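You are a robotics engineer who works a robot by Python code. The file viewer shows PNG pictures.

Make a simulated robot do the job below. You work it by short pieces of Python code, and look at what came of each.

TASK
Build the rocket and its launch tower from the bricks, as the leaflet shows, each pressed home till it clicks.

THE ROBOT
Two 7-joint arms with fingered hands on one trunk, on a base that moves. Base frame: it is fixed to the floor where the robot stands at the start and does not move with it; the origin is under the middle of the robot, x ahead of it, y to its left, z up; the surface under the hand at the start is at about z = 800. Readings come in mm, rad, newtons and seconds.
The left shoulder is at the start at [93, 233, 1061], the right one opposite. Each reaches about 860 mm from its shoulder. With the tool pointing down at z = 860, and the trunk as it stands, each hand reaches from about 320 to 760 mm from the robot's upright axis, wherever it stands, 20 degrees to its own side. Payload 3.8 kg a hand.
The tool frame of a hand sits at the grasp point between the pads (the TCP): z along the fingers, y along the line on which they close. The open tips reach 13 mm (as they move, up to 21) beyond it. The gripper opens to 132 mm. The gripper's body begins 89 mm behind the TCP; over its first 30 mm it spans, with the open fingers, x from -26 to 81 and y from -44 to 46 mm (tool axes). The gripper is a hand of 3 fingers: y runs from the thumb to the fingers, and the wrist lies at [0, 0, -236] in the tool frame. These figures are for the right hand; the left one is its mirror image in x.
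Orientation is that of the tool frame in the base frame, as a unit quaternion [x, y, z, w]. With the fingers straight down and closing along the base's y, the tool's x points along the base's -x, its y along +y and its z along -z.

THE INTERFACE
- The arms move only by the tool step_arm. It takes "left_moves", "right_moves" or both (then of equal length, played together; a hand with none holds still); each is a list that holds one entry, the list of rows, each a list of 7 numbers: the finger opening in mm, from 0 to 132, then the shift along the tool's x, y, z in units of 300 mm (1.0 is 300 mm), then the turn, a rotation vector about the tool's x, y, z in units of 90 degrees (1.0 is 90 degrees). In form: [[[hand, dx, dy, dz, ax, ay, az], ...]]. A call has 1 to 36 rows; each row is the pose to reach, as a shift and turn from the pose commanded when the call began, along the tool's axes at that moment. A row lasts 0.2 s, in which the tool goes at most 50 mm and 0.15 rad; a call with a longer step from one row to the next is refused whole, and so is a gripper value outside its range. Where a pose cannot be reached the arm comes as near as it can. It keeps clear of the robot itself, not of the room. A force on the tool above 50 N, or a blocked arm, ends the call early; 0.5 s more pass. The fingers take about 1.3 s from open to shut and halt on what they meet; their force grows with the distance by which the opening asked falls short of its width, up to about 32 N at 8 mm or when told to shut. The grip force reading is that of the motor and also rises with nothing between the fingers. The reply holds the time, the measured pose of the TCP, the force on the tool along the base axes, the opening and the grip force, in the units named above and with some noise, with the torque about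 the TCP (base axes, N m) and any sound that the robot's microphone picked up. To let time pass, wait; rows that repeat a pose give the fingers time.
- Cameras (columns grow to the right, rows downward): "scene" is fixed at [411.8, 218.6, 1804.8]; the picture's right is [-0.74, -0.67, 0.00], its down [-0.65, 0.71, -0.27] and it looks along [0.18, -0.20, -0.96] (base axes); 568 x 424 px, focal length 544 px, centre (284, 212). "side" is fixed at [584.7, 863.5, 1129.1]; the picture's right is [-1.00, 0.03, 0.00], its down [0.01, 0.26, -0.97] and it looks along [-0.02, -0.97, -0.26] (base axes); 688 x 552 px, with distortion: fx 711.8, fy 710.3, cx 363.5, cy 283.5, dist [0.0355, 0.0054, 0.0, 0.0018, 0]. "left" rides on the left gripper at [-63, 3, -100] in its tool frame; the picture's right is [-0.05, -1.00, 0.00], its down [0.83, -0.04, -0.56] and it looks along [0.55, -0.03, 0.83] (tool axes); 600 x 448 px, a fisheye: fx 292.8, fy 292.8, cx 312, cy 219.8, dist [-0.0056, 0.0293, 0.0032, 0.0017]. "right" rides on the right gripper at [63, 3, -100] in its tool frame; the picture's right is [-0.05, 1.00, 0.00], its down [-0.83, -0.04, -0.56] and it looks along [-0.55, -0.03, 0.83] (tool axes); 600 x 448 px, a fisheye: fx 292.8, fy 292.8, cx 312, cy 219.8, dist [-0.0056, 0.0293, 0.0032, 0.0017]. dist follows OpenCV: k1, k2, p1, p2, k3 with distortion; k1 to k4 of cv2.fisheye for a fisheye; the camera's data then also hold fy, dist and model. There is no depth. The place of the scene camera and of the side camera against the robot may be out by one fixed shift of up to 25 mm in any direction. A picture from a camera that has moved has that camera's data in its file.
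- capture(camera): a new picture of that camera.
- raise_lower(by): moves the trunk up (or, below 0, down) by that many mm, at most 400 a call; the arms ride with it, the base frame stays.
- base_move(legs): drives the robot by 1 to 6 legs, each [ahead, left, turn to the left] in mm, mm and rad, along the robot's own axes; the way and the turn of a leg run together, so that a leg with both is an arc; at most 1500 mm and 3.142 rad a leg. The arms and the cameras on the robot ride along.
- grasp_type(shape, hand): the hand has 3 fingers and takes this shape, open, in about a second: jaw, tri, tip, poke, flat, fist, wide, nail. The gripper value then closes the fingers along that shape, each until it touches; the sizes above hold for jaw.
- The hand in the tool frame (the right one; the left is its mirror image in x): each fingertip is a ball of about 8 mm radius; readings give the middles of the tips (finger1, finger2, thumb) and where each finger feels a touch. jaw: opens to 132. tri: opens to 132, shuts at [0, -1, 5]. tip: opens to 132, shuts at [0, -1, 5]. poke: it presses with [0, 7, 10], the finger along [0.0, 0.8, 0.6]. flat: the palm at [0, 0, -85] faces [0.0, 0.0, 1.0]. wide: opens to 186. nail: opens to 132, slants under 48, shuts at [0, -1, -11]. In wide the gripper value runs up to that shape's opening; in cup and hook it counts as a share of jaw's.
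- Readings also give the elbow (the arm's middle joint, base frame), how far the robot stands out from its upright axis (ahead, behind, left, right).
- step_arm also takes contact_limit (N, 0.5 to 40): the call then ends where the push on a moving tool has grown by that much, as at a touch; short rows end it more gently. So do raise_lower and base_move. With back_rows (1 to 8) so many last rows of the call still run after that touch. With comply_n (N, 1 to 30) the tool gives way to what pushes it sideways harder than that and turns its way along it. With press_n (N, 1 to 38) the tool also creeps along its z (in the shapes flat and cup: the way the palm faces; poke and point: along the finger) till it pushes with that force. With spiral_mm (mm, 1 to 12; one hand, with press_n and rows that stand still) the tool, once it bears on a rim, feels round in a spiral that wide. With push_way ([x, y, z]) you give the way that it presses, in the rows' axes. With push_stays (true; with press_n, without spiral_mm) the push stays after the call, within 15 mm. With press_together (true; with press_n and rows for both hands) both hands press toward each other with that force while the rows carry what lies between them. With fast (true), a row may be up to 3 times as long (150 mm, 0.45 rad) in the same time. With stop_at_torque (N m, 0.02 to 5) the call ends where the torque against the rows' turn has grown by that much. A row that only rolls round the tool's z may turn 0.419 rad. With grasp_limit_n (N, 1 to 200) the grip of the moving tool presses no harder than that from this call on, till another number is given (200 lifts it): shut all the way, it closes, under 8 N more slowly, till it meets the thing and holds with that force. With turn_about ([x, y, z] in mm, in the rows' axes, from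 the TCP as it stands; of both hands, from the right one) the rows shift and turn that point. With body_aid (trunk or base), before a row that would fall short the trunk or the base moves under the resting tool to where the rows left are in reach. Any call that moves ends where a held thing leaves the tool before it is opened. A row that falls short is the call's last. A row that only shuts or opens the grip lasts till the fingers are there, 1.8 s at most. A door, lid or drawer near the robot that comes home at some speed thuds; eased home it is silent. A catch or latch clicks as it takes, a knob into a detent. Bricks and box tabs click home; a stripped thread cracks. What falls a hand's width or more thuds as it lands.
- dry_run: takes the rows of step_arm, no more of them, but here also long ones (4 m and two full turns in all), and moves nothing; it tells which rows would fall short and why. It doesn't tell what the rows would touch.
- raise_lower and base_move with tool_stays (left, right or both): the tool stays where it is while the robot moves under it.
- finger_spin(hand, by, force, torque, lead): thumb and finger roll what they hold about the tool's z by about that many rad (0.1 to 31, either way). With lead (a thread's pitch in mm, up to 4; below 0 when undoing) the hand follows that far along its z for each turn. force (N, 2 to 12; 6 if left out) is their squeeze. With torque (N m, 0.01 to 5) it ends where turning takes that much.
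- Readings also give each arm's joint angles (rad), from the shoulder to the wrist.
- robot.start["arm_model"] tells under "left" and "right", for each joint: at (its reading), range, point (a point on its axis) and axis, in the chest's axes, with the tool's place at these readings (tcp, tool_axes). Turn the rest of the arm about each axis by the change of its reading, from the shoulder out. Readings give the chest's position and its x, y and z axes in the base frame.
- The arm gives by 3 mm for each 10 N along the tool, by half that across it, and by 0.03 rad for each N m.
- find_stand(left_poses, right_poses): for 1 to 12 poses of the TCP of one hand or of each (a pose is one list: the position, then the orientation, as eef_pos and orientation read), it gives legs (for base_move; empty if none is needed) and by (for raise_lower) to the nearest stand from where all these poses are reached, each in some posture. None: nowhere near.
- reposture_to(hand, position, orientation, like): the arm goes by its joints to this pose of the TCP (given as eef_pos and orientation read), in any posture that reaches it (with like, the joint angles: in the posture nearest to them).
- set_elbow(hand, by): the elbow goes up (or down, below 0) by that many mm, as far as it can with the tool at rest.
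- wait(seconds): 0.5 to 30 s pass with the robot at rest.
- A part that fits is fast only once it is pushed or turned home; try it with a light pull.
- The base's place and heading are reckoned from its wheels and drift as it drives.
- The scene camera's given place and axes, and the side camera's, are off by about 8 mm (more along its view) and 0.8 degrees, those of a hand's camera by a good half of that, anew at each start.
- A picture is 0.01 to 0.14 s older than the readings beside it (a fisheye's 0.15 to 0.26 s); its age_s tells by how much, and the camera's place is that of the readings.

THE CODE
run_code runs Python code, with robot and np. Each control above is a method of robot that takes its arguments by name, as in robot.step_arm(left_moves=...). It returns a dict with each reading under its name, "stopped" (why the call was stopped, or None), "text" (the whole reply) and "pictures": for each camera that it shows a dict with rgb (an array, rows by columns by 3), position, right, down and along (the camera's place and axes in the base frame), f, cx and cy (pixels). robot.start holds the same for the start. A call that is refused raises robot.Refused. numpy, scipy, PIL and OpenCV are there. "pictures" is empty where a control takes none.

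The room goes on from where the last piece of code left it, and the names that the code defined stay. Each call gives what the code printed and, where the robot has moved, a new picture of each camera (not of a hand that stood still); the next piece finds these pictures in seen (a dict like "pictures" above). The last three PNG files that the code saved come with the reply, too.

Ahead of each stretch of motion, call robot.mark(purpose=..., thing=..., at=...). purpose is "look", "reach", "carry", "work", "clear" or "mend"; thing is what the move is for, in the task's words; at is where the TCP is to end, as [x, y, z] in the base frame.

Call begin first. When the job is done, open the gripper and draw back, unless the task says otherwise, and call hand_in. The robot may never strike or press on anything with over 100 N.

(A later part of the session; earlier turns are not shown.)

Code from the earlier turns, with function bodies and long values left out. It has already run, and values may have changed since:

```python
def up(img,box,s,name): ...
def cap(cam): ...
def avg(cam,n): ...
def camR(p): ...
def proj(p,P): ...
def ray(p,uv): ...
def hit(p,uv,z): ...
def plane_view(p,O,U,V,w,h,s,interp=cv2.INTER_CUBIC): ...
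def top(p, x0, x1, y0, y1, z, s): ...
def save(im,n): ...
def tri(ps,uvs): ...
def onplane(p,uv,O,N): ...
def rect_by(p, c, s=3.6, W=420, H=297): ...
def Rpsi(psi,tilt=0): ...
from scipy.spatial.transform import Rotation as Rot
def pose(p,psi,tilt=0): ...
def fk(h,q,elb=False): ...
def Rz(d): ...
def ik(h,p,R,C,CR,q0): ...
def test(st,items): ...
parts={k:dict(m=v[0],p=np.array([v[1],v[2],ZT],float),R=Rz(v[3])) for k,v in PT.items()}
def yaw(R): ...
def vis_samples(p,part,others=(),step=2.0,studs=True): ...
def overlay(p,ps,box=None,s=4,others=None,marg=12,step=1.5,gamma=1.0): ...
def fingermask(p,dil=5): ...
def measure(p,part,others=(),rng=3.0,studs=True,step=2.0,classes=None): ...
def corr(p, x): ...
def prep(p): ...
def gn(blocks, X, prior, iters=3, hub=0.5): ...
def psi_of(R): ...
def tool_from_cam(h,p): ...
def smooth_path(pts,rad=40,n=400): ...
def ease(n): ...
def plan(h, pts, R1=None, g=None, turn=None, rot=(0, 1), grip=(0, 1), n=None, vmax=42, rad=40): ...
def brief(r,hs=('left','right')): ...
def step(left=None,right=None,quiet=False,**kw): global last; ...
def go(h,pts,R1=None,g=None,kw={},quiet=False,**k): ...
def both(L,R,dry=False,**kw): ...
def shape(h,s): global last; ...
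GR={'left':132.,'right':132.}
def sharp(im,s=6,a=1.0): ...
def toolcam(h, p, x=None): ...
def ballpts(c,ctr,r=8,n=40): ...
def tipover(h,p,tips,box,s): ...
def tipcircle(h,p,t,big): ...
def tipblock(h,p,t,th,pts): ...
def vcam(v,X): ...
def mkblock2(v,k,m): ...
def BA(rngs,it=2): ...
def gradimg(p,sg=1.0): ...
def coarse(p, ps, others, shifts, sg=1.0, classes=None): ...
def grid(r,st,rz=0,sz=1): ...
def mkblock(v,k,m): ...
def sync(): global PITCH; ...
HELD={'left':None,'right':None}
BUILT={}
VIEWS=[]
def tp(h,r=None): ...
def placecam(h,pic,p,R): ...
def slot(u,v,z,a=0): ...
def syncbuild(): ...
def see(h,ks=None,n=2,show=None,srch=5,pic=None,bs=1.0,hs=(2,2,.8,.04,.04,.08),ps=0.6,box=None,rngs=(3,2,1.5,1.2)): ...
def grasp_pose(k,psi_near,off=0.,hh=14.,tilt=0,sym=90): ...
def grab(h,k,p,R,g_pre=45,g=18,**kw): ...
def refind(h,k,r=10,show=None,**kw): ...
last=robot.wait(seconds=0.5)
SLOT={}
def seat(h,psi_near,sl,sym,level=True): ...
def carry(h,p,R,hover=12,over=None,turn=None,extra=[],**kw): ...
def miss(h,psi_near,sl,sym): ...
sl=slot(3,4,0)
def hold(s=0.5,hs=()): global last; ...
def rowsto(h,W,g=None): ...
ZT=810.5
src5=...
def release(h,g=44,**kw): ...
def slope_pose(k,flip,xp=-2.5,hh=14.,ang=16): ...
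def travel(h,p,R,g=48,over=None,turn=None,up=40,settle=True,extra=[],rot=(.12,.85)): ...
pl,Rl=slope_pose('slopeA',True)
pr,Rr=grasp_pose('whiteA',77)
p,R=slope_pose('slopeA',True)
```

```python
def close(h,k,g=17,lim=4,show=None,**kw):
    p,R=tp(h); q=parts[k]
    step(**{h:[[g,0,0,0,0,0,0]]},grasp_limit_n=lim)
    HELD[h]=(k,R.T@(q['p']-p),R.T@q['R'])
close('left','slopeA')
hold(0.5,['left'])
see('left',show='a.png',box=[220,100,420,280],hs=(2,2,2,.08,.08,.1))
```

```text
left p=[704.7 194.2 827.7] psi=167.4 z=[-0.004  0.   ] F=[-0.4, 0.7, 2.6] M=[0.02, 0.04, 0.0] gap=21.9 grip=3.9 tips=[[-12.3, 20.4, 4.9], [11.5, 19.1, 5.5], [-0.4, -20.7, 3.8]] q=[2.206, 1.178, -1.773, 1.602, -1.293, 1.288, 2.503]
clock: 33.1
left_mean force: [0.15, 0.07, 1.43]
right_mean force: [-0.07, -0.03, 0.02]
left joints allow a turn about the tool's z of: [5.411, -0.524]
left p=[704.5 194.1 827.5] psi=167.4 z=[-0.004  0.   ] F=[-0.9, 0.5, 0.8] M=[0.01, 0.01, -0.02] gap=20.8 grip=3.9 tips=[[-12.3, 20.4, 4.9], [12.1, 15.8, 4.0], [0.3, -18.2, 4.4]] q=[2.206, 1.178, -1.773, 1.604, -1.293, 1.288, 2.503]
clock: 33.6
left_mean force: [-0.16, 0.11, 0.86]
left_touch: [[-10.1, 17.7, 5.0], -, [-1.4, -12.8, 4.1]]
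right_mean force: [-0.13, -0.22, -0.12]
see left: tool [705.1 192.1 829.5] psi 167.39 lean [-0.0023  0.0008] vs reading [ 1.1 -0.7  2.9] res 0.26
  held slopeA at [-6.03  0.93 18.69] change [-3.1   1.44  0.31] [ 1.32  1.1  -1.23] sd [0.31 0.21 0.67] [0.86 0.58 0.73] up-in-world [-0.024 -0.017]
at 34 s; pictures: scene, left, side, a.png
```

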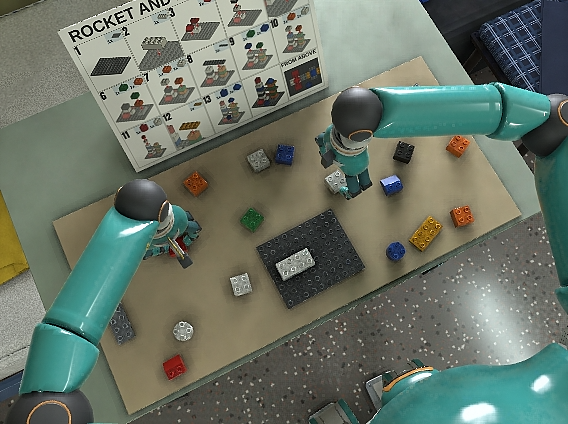

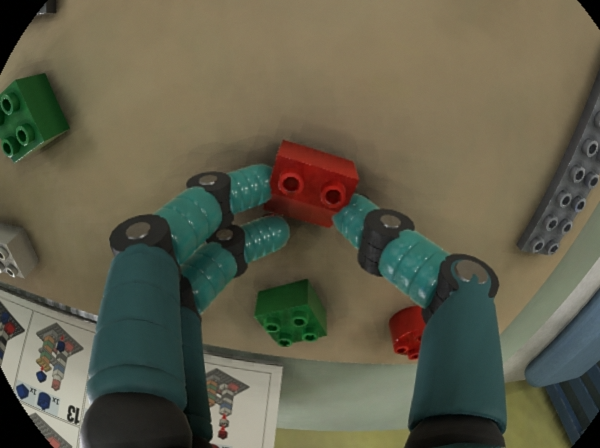

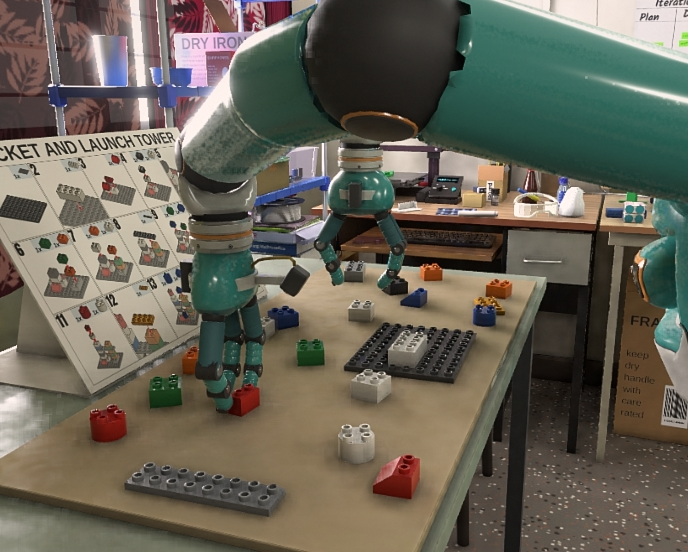

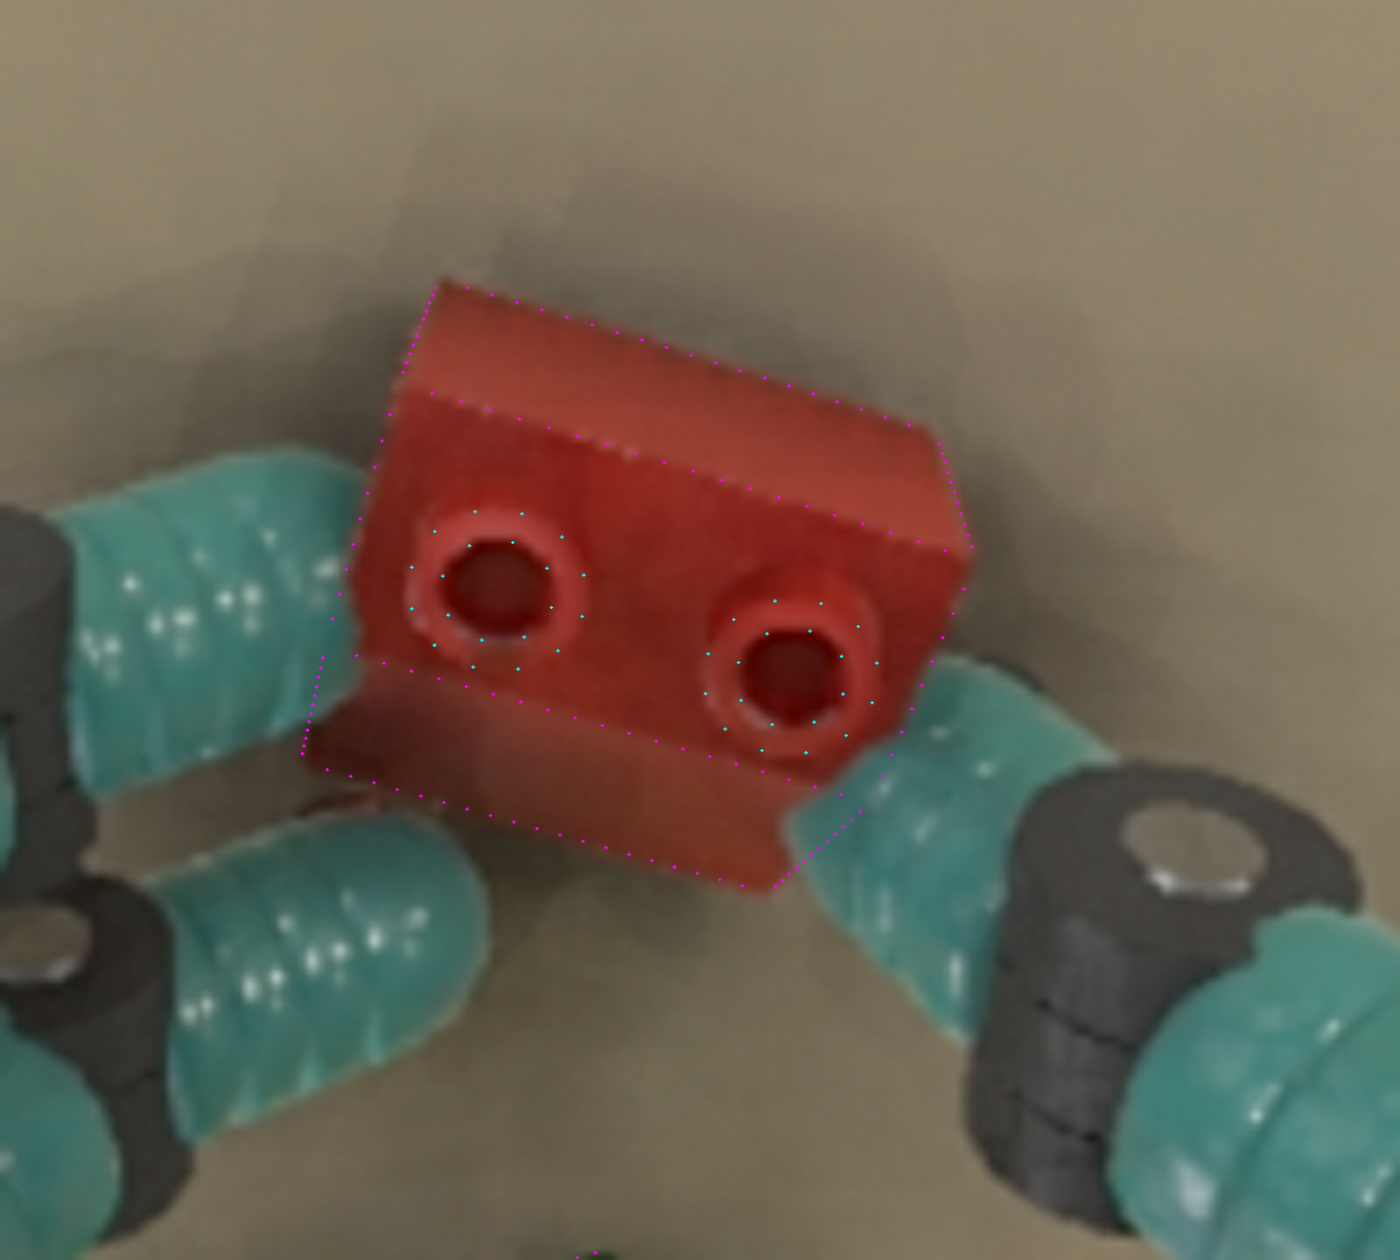

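```python
robot.mark(purpose="carry",thing="red slope",at=[705,192,855])
step(left=[[GR['left'],0,0,-z/300,0,0,0] for z in (5,14,23,27)])
hold()
see('left',show='a.png',box=[220,100,420,280],hs=(2,2,2,.1,.1,.1))
```

```text
left p=[706.3 192.8 853.5] psi=167.5 z=[-0.004  0.   ] F=[-0.2, 0.3, -0.7] M=[0.0, 0.04, -0.01] gap=20.0 grip=4.3 tips=[[-12.3, 20.4, 4.9], [11.7, 14.5, 3.7], [-0.4, -17.3, 3.0]] q=[2.243, 1.19, -1.752, 1.595, -1.271, 1.342, 2.494]
clock: 34.8
left_touch: [[-10.7, 16.8, 5.4], -, [-1.0, -13.3, 2.4]]
left joints allow a turn about the tool's z of: [5.411, -0.524]
see left: tool [705.8 192.  855.9] psi 167.43 lean [-0.002   0.0012] vs reading [ 0.3 -0.2  2.4] res 0.23
  held slopeA at [-5.74  0.77 18.92] change [0.07 0.19 0.12] [0.08 1.11 3.15] sd [0.32 0.23 0.61] [0.87 0.56 0.71] up-in-world [-0.045 -0.013]
at 35 s; pictures: scene, left, side, a.png
```

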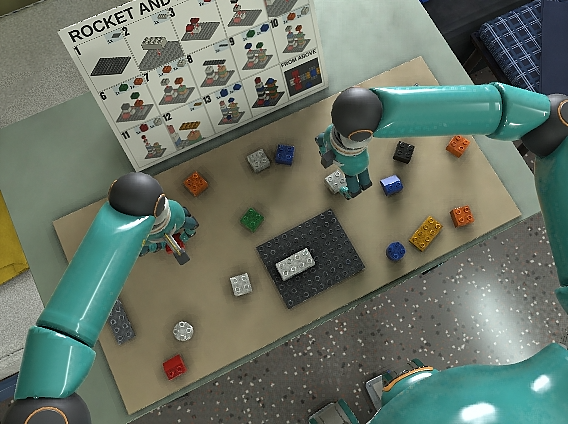

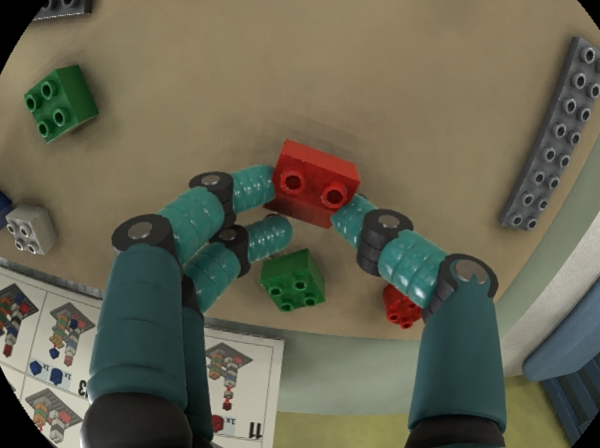

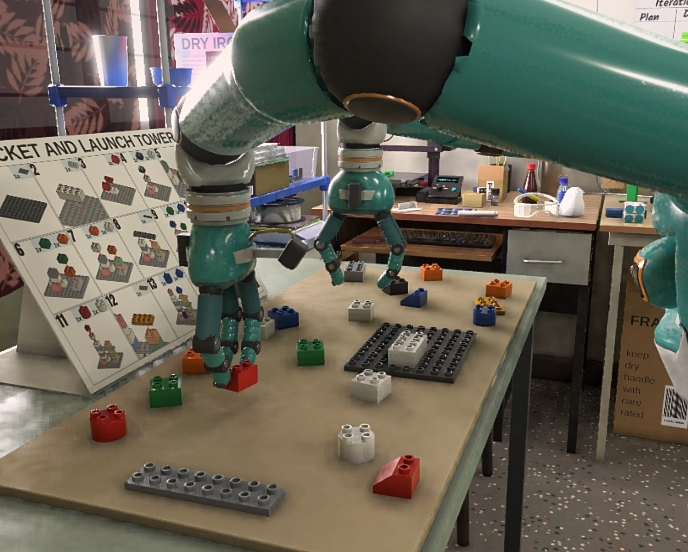

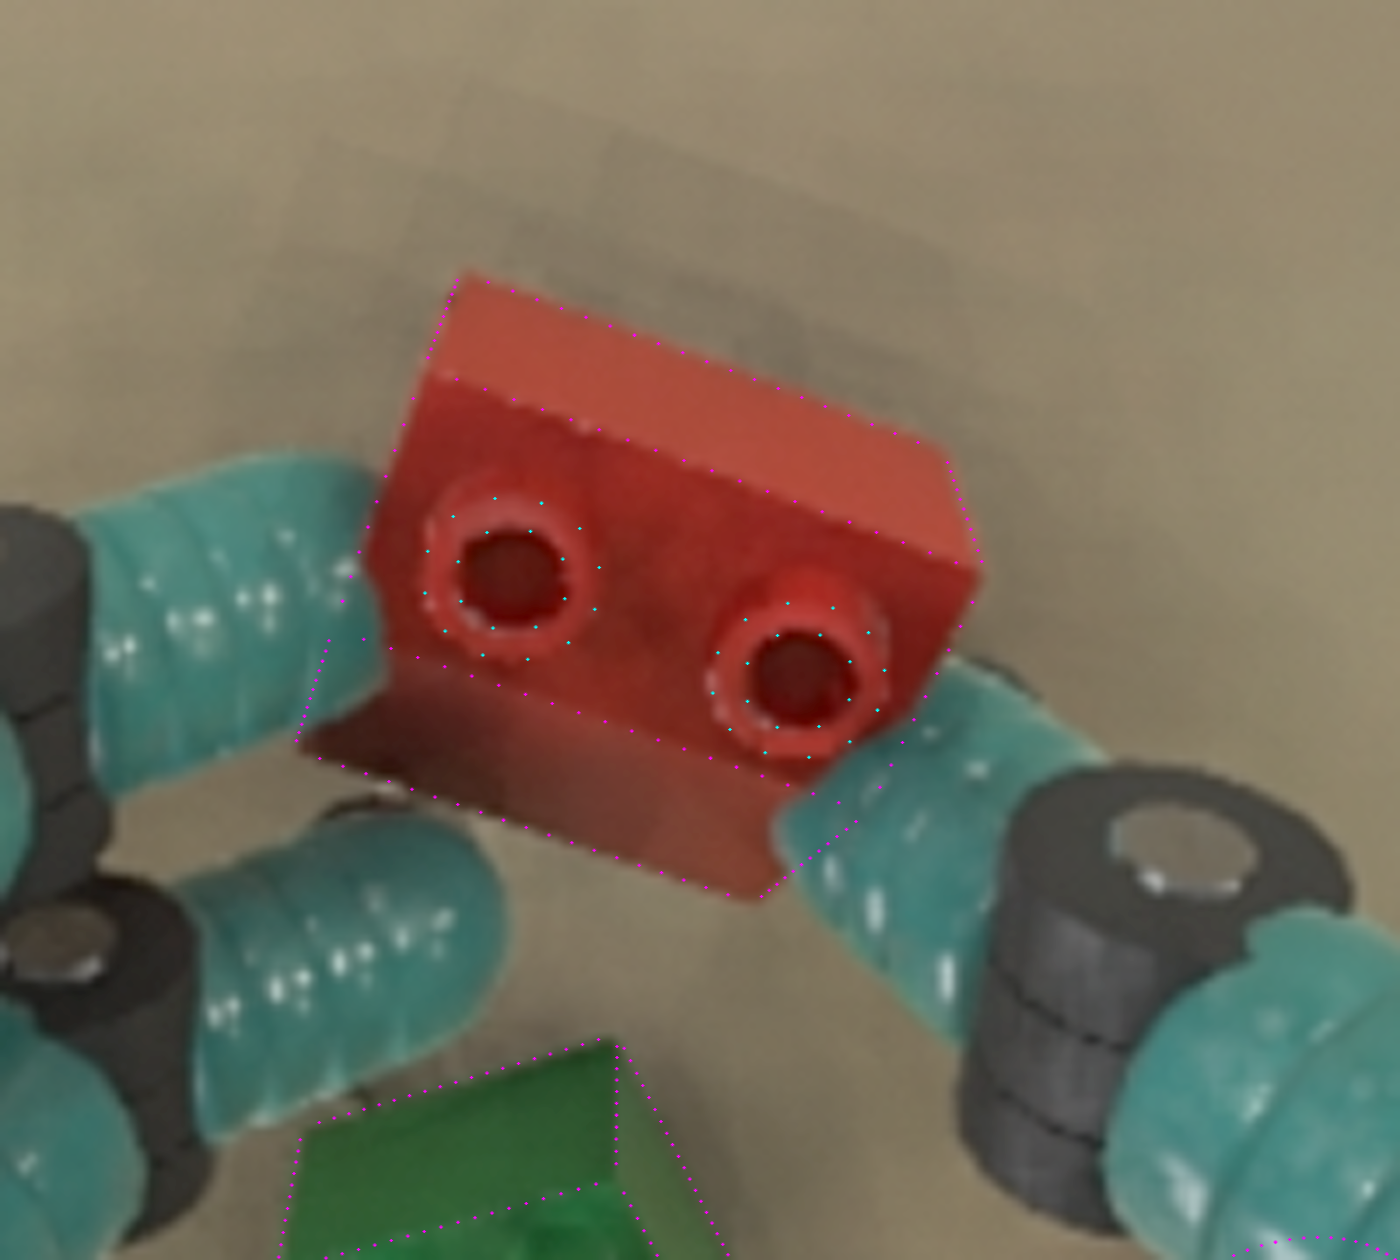

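```python
sl=slot(3,2,0,-90)
p,R=seat('left',-3,sl,360,level=False); print(p,psi_of(R),R[:,2])
bR=parts['base']['R']; Vv=bR@[0,1,0]; Uu=bR@[1,0,0]
robot.mark(purpose="carry",thing="red slope",at=[float(v) for v in p])
carry('left',p-4*Vv,R,over=888,hover=11,turn=psi_of(R)-psi_of(tp('left')[1]))
hold()
see('left',show='a.png',box=[150,20,470,300],hs=(1.5,1.5,1,.05,.05,.06)); miss('left',-3,sl,360)
```

```text
[477.69358701  81.40125944 835.53870588] -1.4183196297115626 [ 0.0434151   0.02048505 -0.99884708]
left p=[473.4  84.1 844.6] psi=-1.4 z=[0.038 0.018] F=[0.1, 0.1, -0.5] M=[0.0, 0.02, 0.03] gap=20.0 grip=4.2 tips=[[-12.3, 20.4, 4.9], [11.7, 14.5, 3.7], [-0.4, -17.3, 3.0]] q=[2.236, 0.892, -1.52, 2.164, -1.428, 1.386, 0.468]
clock: 41.3
left_touch: [[-11.3, 16.8, 4.7], -, [-1.3, -13.3, 3.3]]
left joints allow a turn about the tool's z of: [3.491, -2.793]
see left: tool [472.7  84.6 846.9] psi -1.34 lean [0.038  0.0199] vs reading [-0.4  1.4  2.5] res 0.25
  base [ 504.11   41.66 -109.16] moved [ 0.14 -0.24 -0.1 ]
  held slopeA at [-6.03  0.62 18.33] change [-0.14 -0.08 -0.53] [ 0.41 -0.63 -0.25] sd [0.28 0.22 0.54] [0.83 0.59 0.72] up-in-world [-0.006  0.008]
slopeA: off its seat by u -1.38 v -5.81 z 11.93 yaw 0.40 tilt [-0.3 -0.5]
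at 42 s; pictures: scene, left, side, a.png
```

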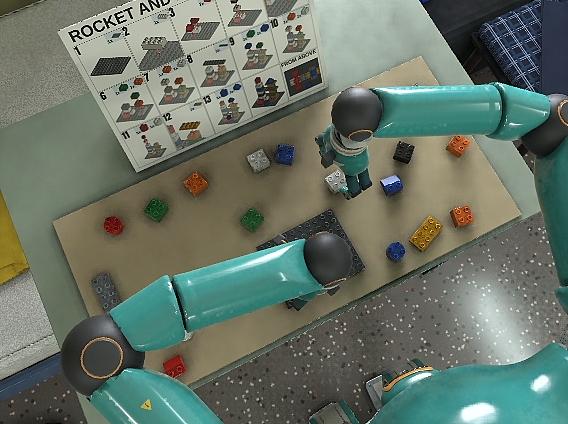

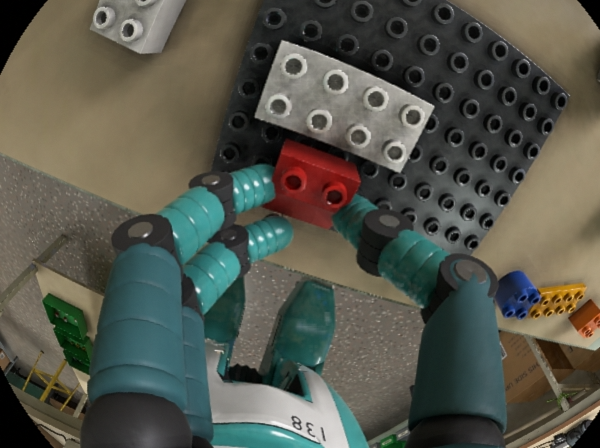

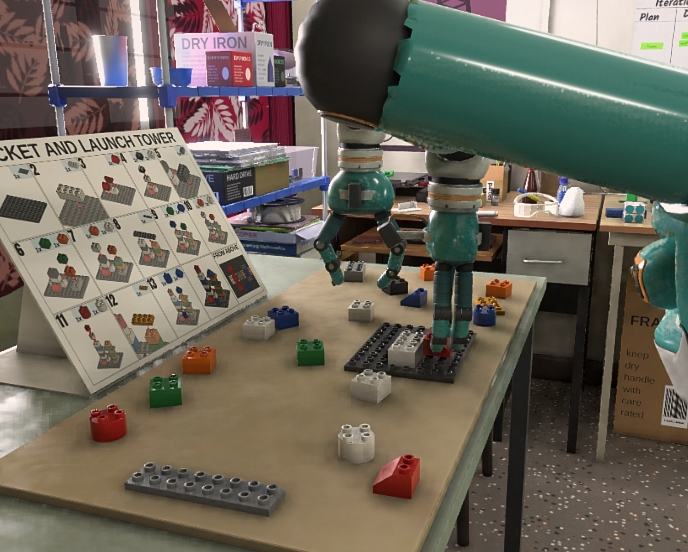

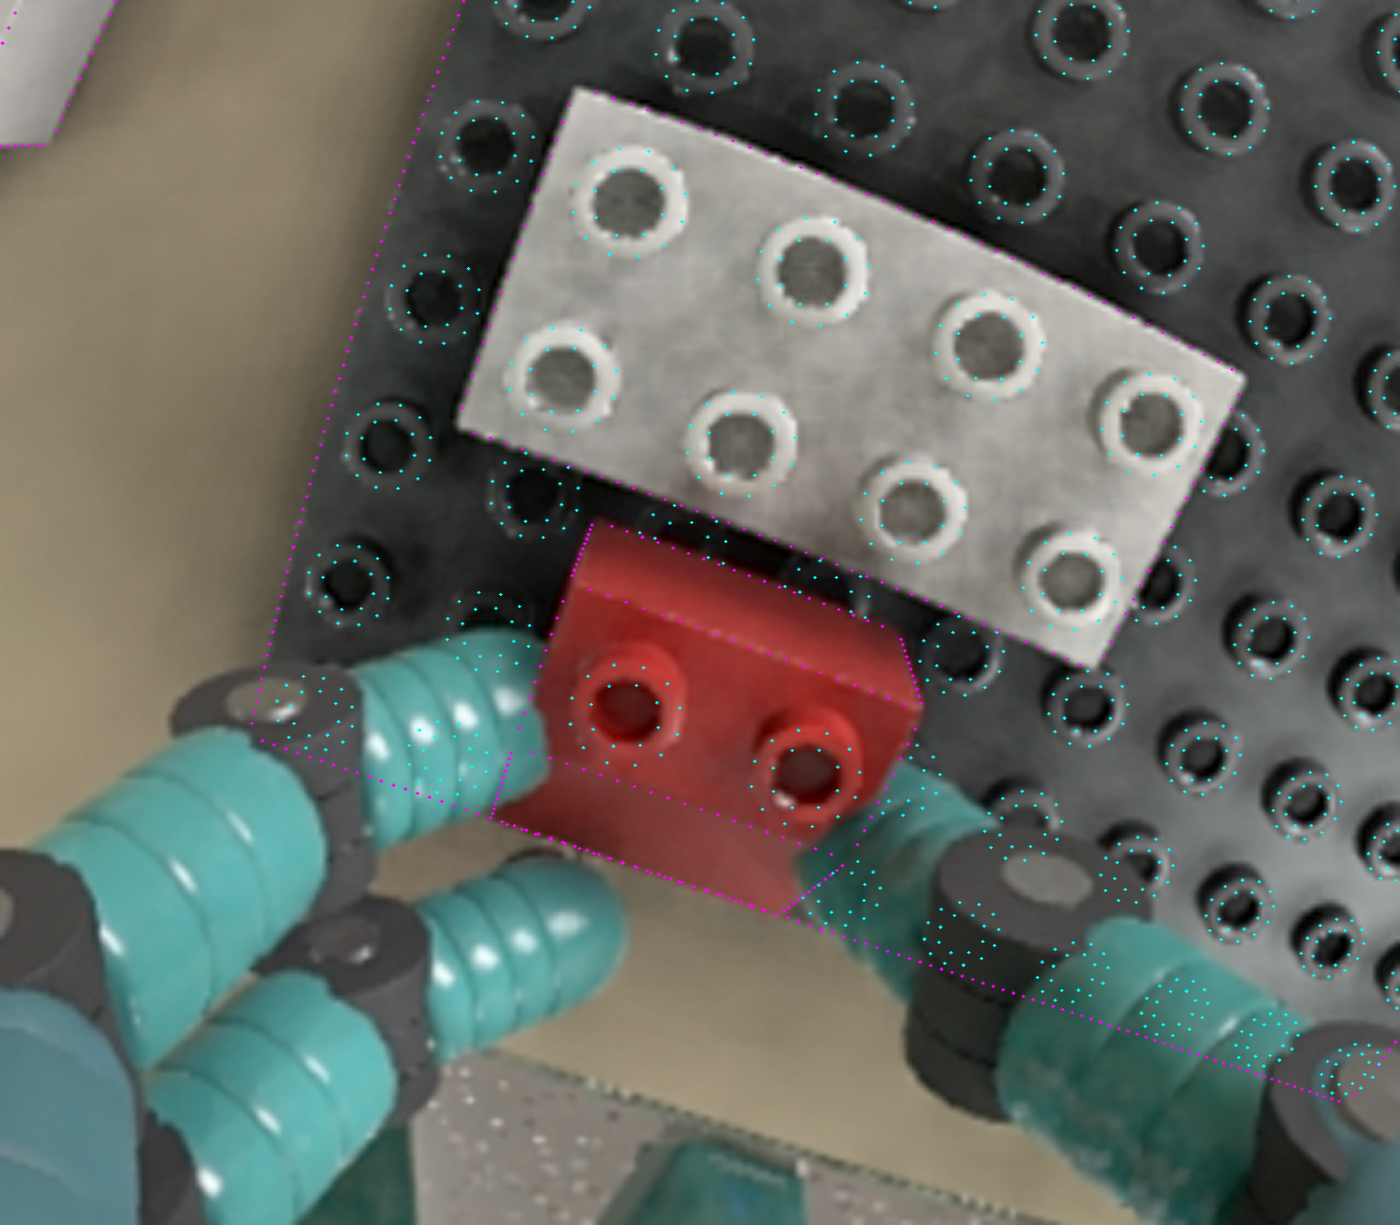

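```python
p,R=miss('left',-3,sl,360)
robot.mark(purpose="work",thing="red slope",at=[float(v) for v in p])
step(left=rowsto('left',[(p+[0,0,z]+v*Vv,R) for v,z in ((-2.5,9.5),(-.5,7.5),(-.1,6),(0,4.5),(0,3),(0,1.5),(0,0),(0,-1),(0,-2))]),contact_limit=8)
hold(0.5,['left'])
see('left',show='a.png',box=[150,20,470,300],hs=(1.5,1.5,1.5,.06,.06,.06)); miss('left',-3,sl,360)
```

```text
slopeA: off its seat by u -1.38 v -5.81 z 11.93 yaw 0.40 tilt [-0.3 -0.5]
left p=[478.4  82.1 833.5] psi=-1.9 z=[ 0.006 -0.   ] F=[-0.8, -0.1, 6.8] M=[-0.07, 0.02, -0.15] gap=20.9 grip=4.3 tips=[[-11.8, 19.8, 4.8], [11.7, 14.5, 3.7], [-0.1, -17.0, 2.8]] q=[2.194, 0.904, -1.522, 2.14, -1.442, 1.356, 0.414]
clock: 44.0
left joints allow a turn about the tool's z of: [3.316, -2.618]
left p=[478.3  82.1 833.4] psi=-1.9 z=[ 0.006 -0.   ] F=[-0.6, -0.8, 2.6] M=[0.04, -0.05, -0.01] gap=20.9 grip=3.9 tips=[[-11.8, 19.8, 4.8], [11.7, 14.5, 3.7], [-0.1, -17.0, 2.8]] q=[2.194, 0.904, -1.522, 2.14, -1.442, 1.356, 0.414]
clock: 44.5
left_mean force: [-0.52, 0.57, 3.95]
left_touch: [[-11.4, 16.9, 4.8], -, [-0.8, -13.1, 3.2]]
right_mean force: [0.0, -0.27, -0.66]
see left: tool [478.4  81.5 835.1] psi -1.98 lean [0.005  0.0011] vs reading [0.1 0.3 2.4] res 0.26
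  base [ 504.4    41.55 -109.3 ] moved [ 0.3  -0.12 -0.14]
  held slopeA at [-4.97  0.88 16.68] change [ 0.55  0.23 -1.87] [ 0.24  2.15 -0.74] sd [0.48 0.28 0.79] [1.22 0.68 0.76] up-in-world [0.065 0.03 ]
slopeA: off its seat by u 0.36 v -1.29 z 1.50 yaw 0.62 tilt [-2.9  2.9]
at 44 s; pictures: scene, left, side, a.png
```

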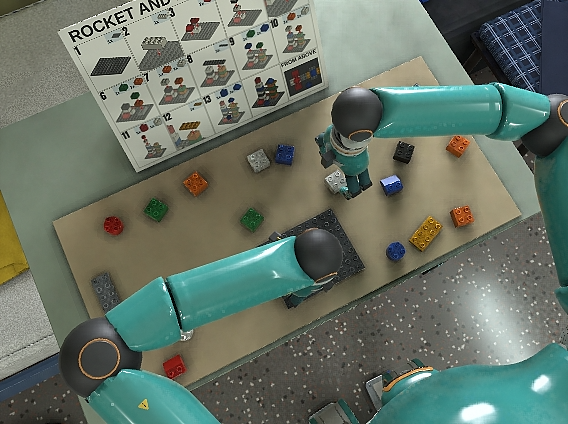

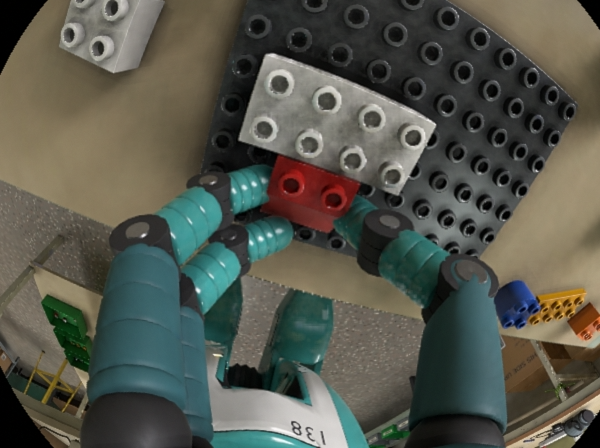

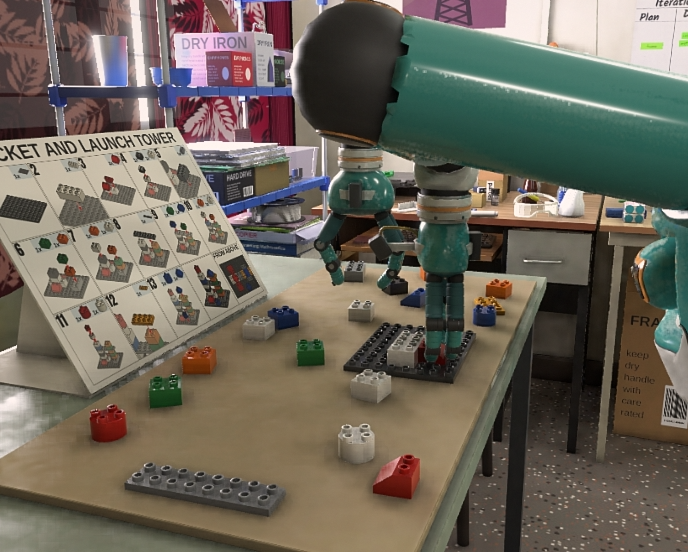

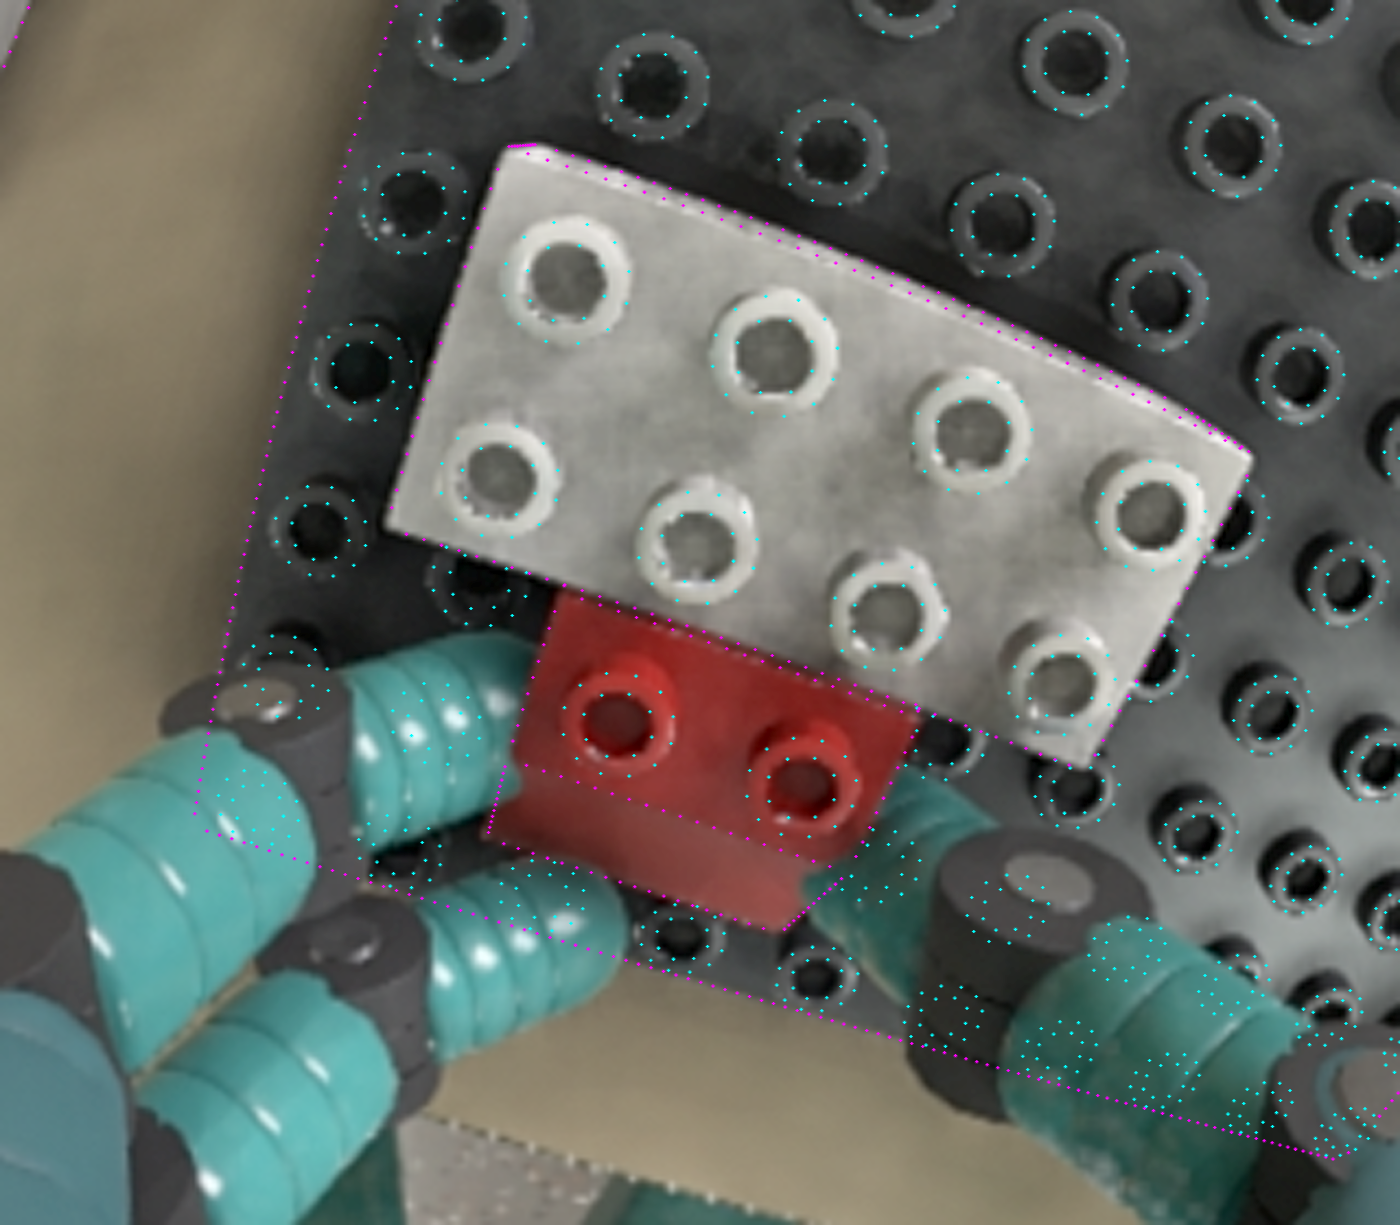

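```python
p0,R0=tp('left'); R1=Rot.from_rotvec(np.radians(1.8)*Vv+np.radians(1.0)*Uu).as_matrix()@R0
print(R1[:,2], (parts['base']['R'].T@R1@HELD['left'][2])[:2,2])
W=[(p0+[0,0,z]+.4*Vv,R1) for z in (-1,-2,-2.6,-2.6)]
step(left=rowsto('left',W,g=15),grasp_limit_n=7,contact_limit=14)
hold(0.5,['left'])
see('left',show='a.png',box=[150,20,470,300],hs=(1.5,1.5,1.5,.06,.06,.06)); miss('left',-3,sl,360)
```

```text
[ 0.03177276  0.02513211 -0.9991791 ] [-0.01839163  0.03402947]
left p=[478.8  81.5 832.4] psi=-2.0 z=[0.032 0.019] F=[-2.9, -0.9, 10.6] M=[-0.29, 0.15, 0.03] gap=20.4 grip=7.1 tips=[[-11.9, 20.3, 5.8], [12.7, 12.3, 4.5], [0.0, -15.2, 1.9]] q=[2.206, 0.881, -1.532, 2.136, -1.456, 1.374, 0.435]
clock: 45.4
left joints allow a turn about the tool's z of: [3.316, -2.618]
left p=[478.8  81.7 832.5] psi=-2.0 z=[0.032 0.019] F=[-0.9, -0.2, 5.5] M=[-0.02, 0.01, 0.0] gap=20.1 grip=7.6 tips=[[-11.9, 20.3, 5.8], [12.7, 12.3, 4.5], [0.0, -15.2, 1.9]] q=[2.206, 0.881, -1.532, 2.138, -1.456, 1.374, 0.436]
clock: 45.9
left_mean force: [-1.9, -0.78, 7.68]
left_touch: [[-11.1, 18.8, 4.6], -, [0.2, -11.9, 3.7]]
right_mean force: [-0.38, 0.09, -0.16]
see left: tool [478.5  80.9 834.1] psi -2.03 lean [0.0309 0.0203] vs reading [-0.3  0.3  1.9] res 0.25
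  base [ 504.63   41.51 -109.4 ] moved [ 0.23 -0.04 -0.1 ]
  held slopeA at [-5.03  1.72 14.82] change [ 0.22  1.83 -1.78] [ 4.76 -1.37  0.15] sd [0.42 0.26 0.68] [1.17 0.69 0.73] up-in-world [0.019 0.094]
slopeA: off its seat by u -0.23 v -1.26 z 2.60 yaw 0.36 tilt [-5.5 -0.8]
at 46 s; pictures: scene, side, a.png
```

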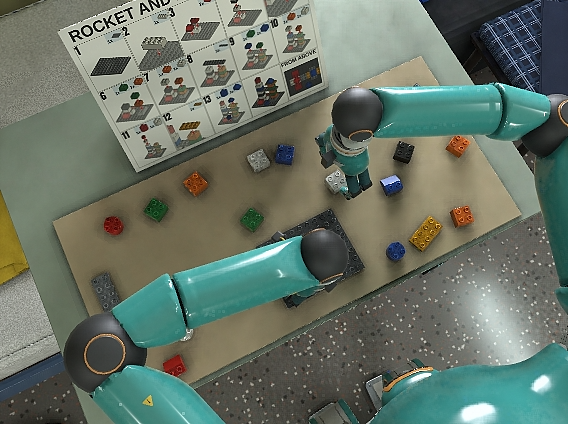

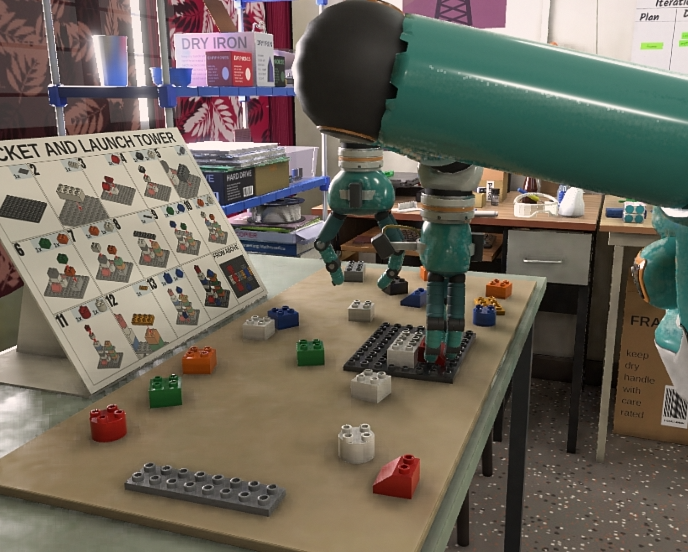

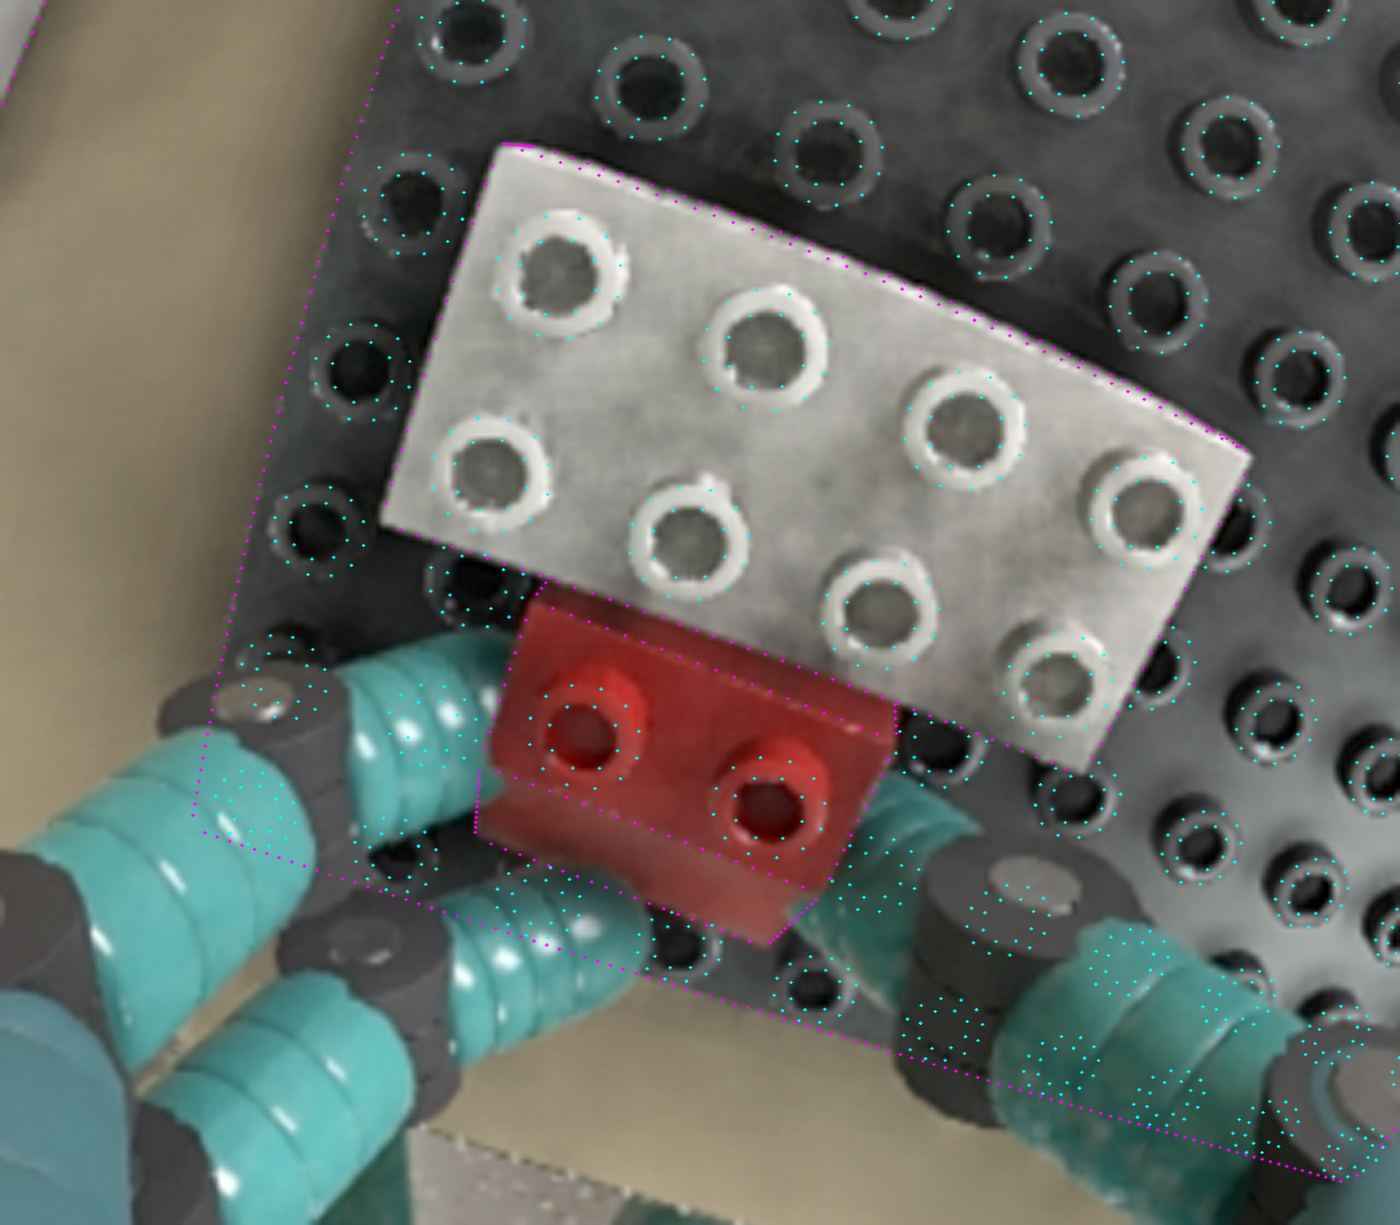

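```python
robot.mark(purpose="mend",thing="red slope",at=[478.5,81,838])
p0,R0=tp('left')
step(left=[[38,0,0,0,0,0,0]]+rowsto('left',[(p0+[0,0,z],R0) for z in (3,6)],g=38),grasp_limit_n=4)
hold(0.5,['left'])
# fit the free slope in six degrees of freedom by treating it as held
see('left',show='a.png',box=[150,20,470,300],hs=(3,3,8,.1,.1,.08),ks=['base','whiteC']);
k,ph,Rh=HELD['left']; p,R=tp('left'); b=parts['base']; HELD['left']=(k,R.T@(b['p']+b['R']@sl[0]+[0,0,1.5]-p),R.T@b['R']@sl[1])
see('left',pic=VIEWS[-1]['pic'],show='a.png',box=[150,20,470,300],hs=(2,2,2,.1,.1,.08)); miss('left',-3,sl,360)
```

```text
left p=[479.5  82.2 835. ] psi=-2.0 z=[0.032 0.025] F=[0.0, 0.7, 0.1] M=[0.02, -0.03, 0.02] gap=38.1 grip=0.0 tips=[[-11.9, 27.0, 4.5], [12.5, 26.2, 5.9], [0.1, -28.0, 4.2]] q=[2.211, 0.883, -1.529, 2.136, -1.447, 1.382, 0.435]
clock: 47.6
left joints allow a turn about the tool's z of: [3.316, -2.618]
left p=[479.5  82.  835.2] psi=-2.0 z=[0.032 0.025] F=[-0.2, 0.4, 0.7] M=[0.04, -0.03, -0.04] gap=37.7 grip=0.1 tips=[[-11.9, 27.0, 4.5], [12.5, 26.2, 5.9], [0.1, -28.0, 4.2]] q=[2.211, 0.883, -1.529, 2.138, -1.447, 1.382, 0.435]
clock: 48.1
left_mean force: [-0.18, 0.13, -0.15]
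right_mean force: [-0.1, 0.12, 0.1]
see left: tool [479.1  81.7 837. ] psi -2.01 lean [0.0323 0.0256] vs reading [-0.7  0.3  2.4] res 0.22
  base [ 505.2    41.81 -109.52] moved [ 0.57  0.3  -0.12]
  held slopeA at [-3.27  0.52 13.99] change [ 1.8  -1.15 -0.81] [ 0.46 -0.31 -0.36] sd [0.42 0.28 0.72] [1.   0.8  0.81] up-in-world [0.011 0.097]
see left: tool [479.1  81.8 836.9] psi -2.05 lean [0.0322 0.0251] vs reading [-0.6  0.4  2.4] res 0.23
  base [ 505.21   41.87 -109.56] moved [ 0.01  0.06 -0.04]
  held slopeA at [-5.39  1.09 16.31] change [ 1.71  0.94 -2.01] [ 1.83 -4.04 -0.92] sd [0.49 0.31 0.76] [1.13 0.78 1.01] up-in-world [-0.07   0.035]
slopeA: off its seat by u -0.27 v -0.97 z 3.93 yaw 0.78 tilt [-0.5 -4.4]
at 48 s; pictures: scene, left, side, a.png
```

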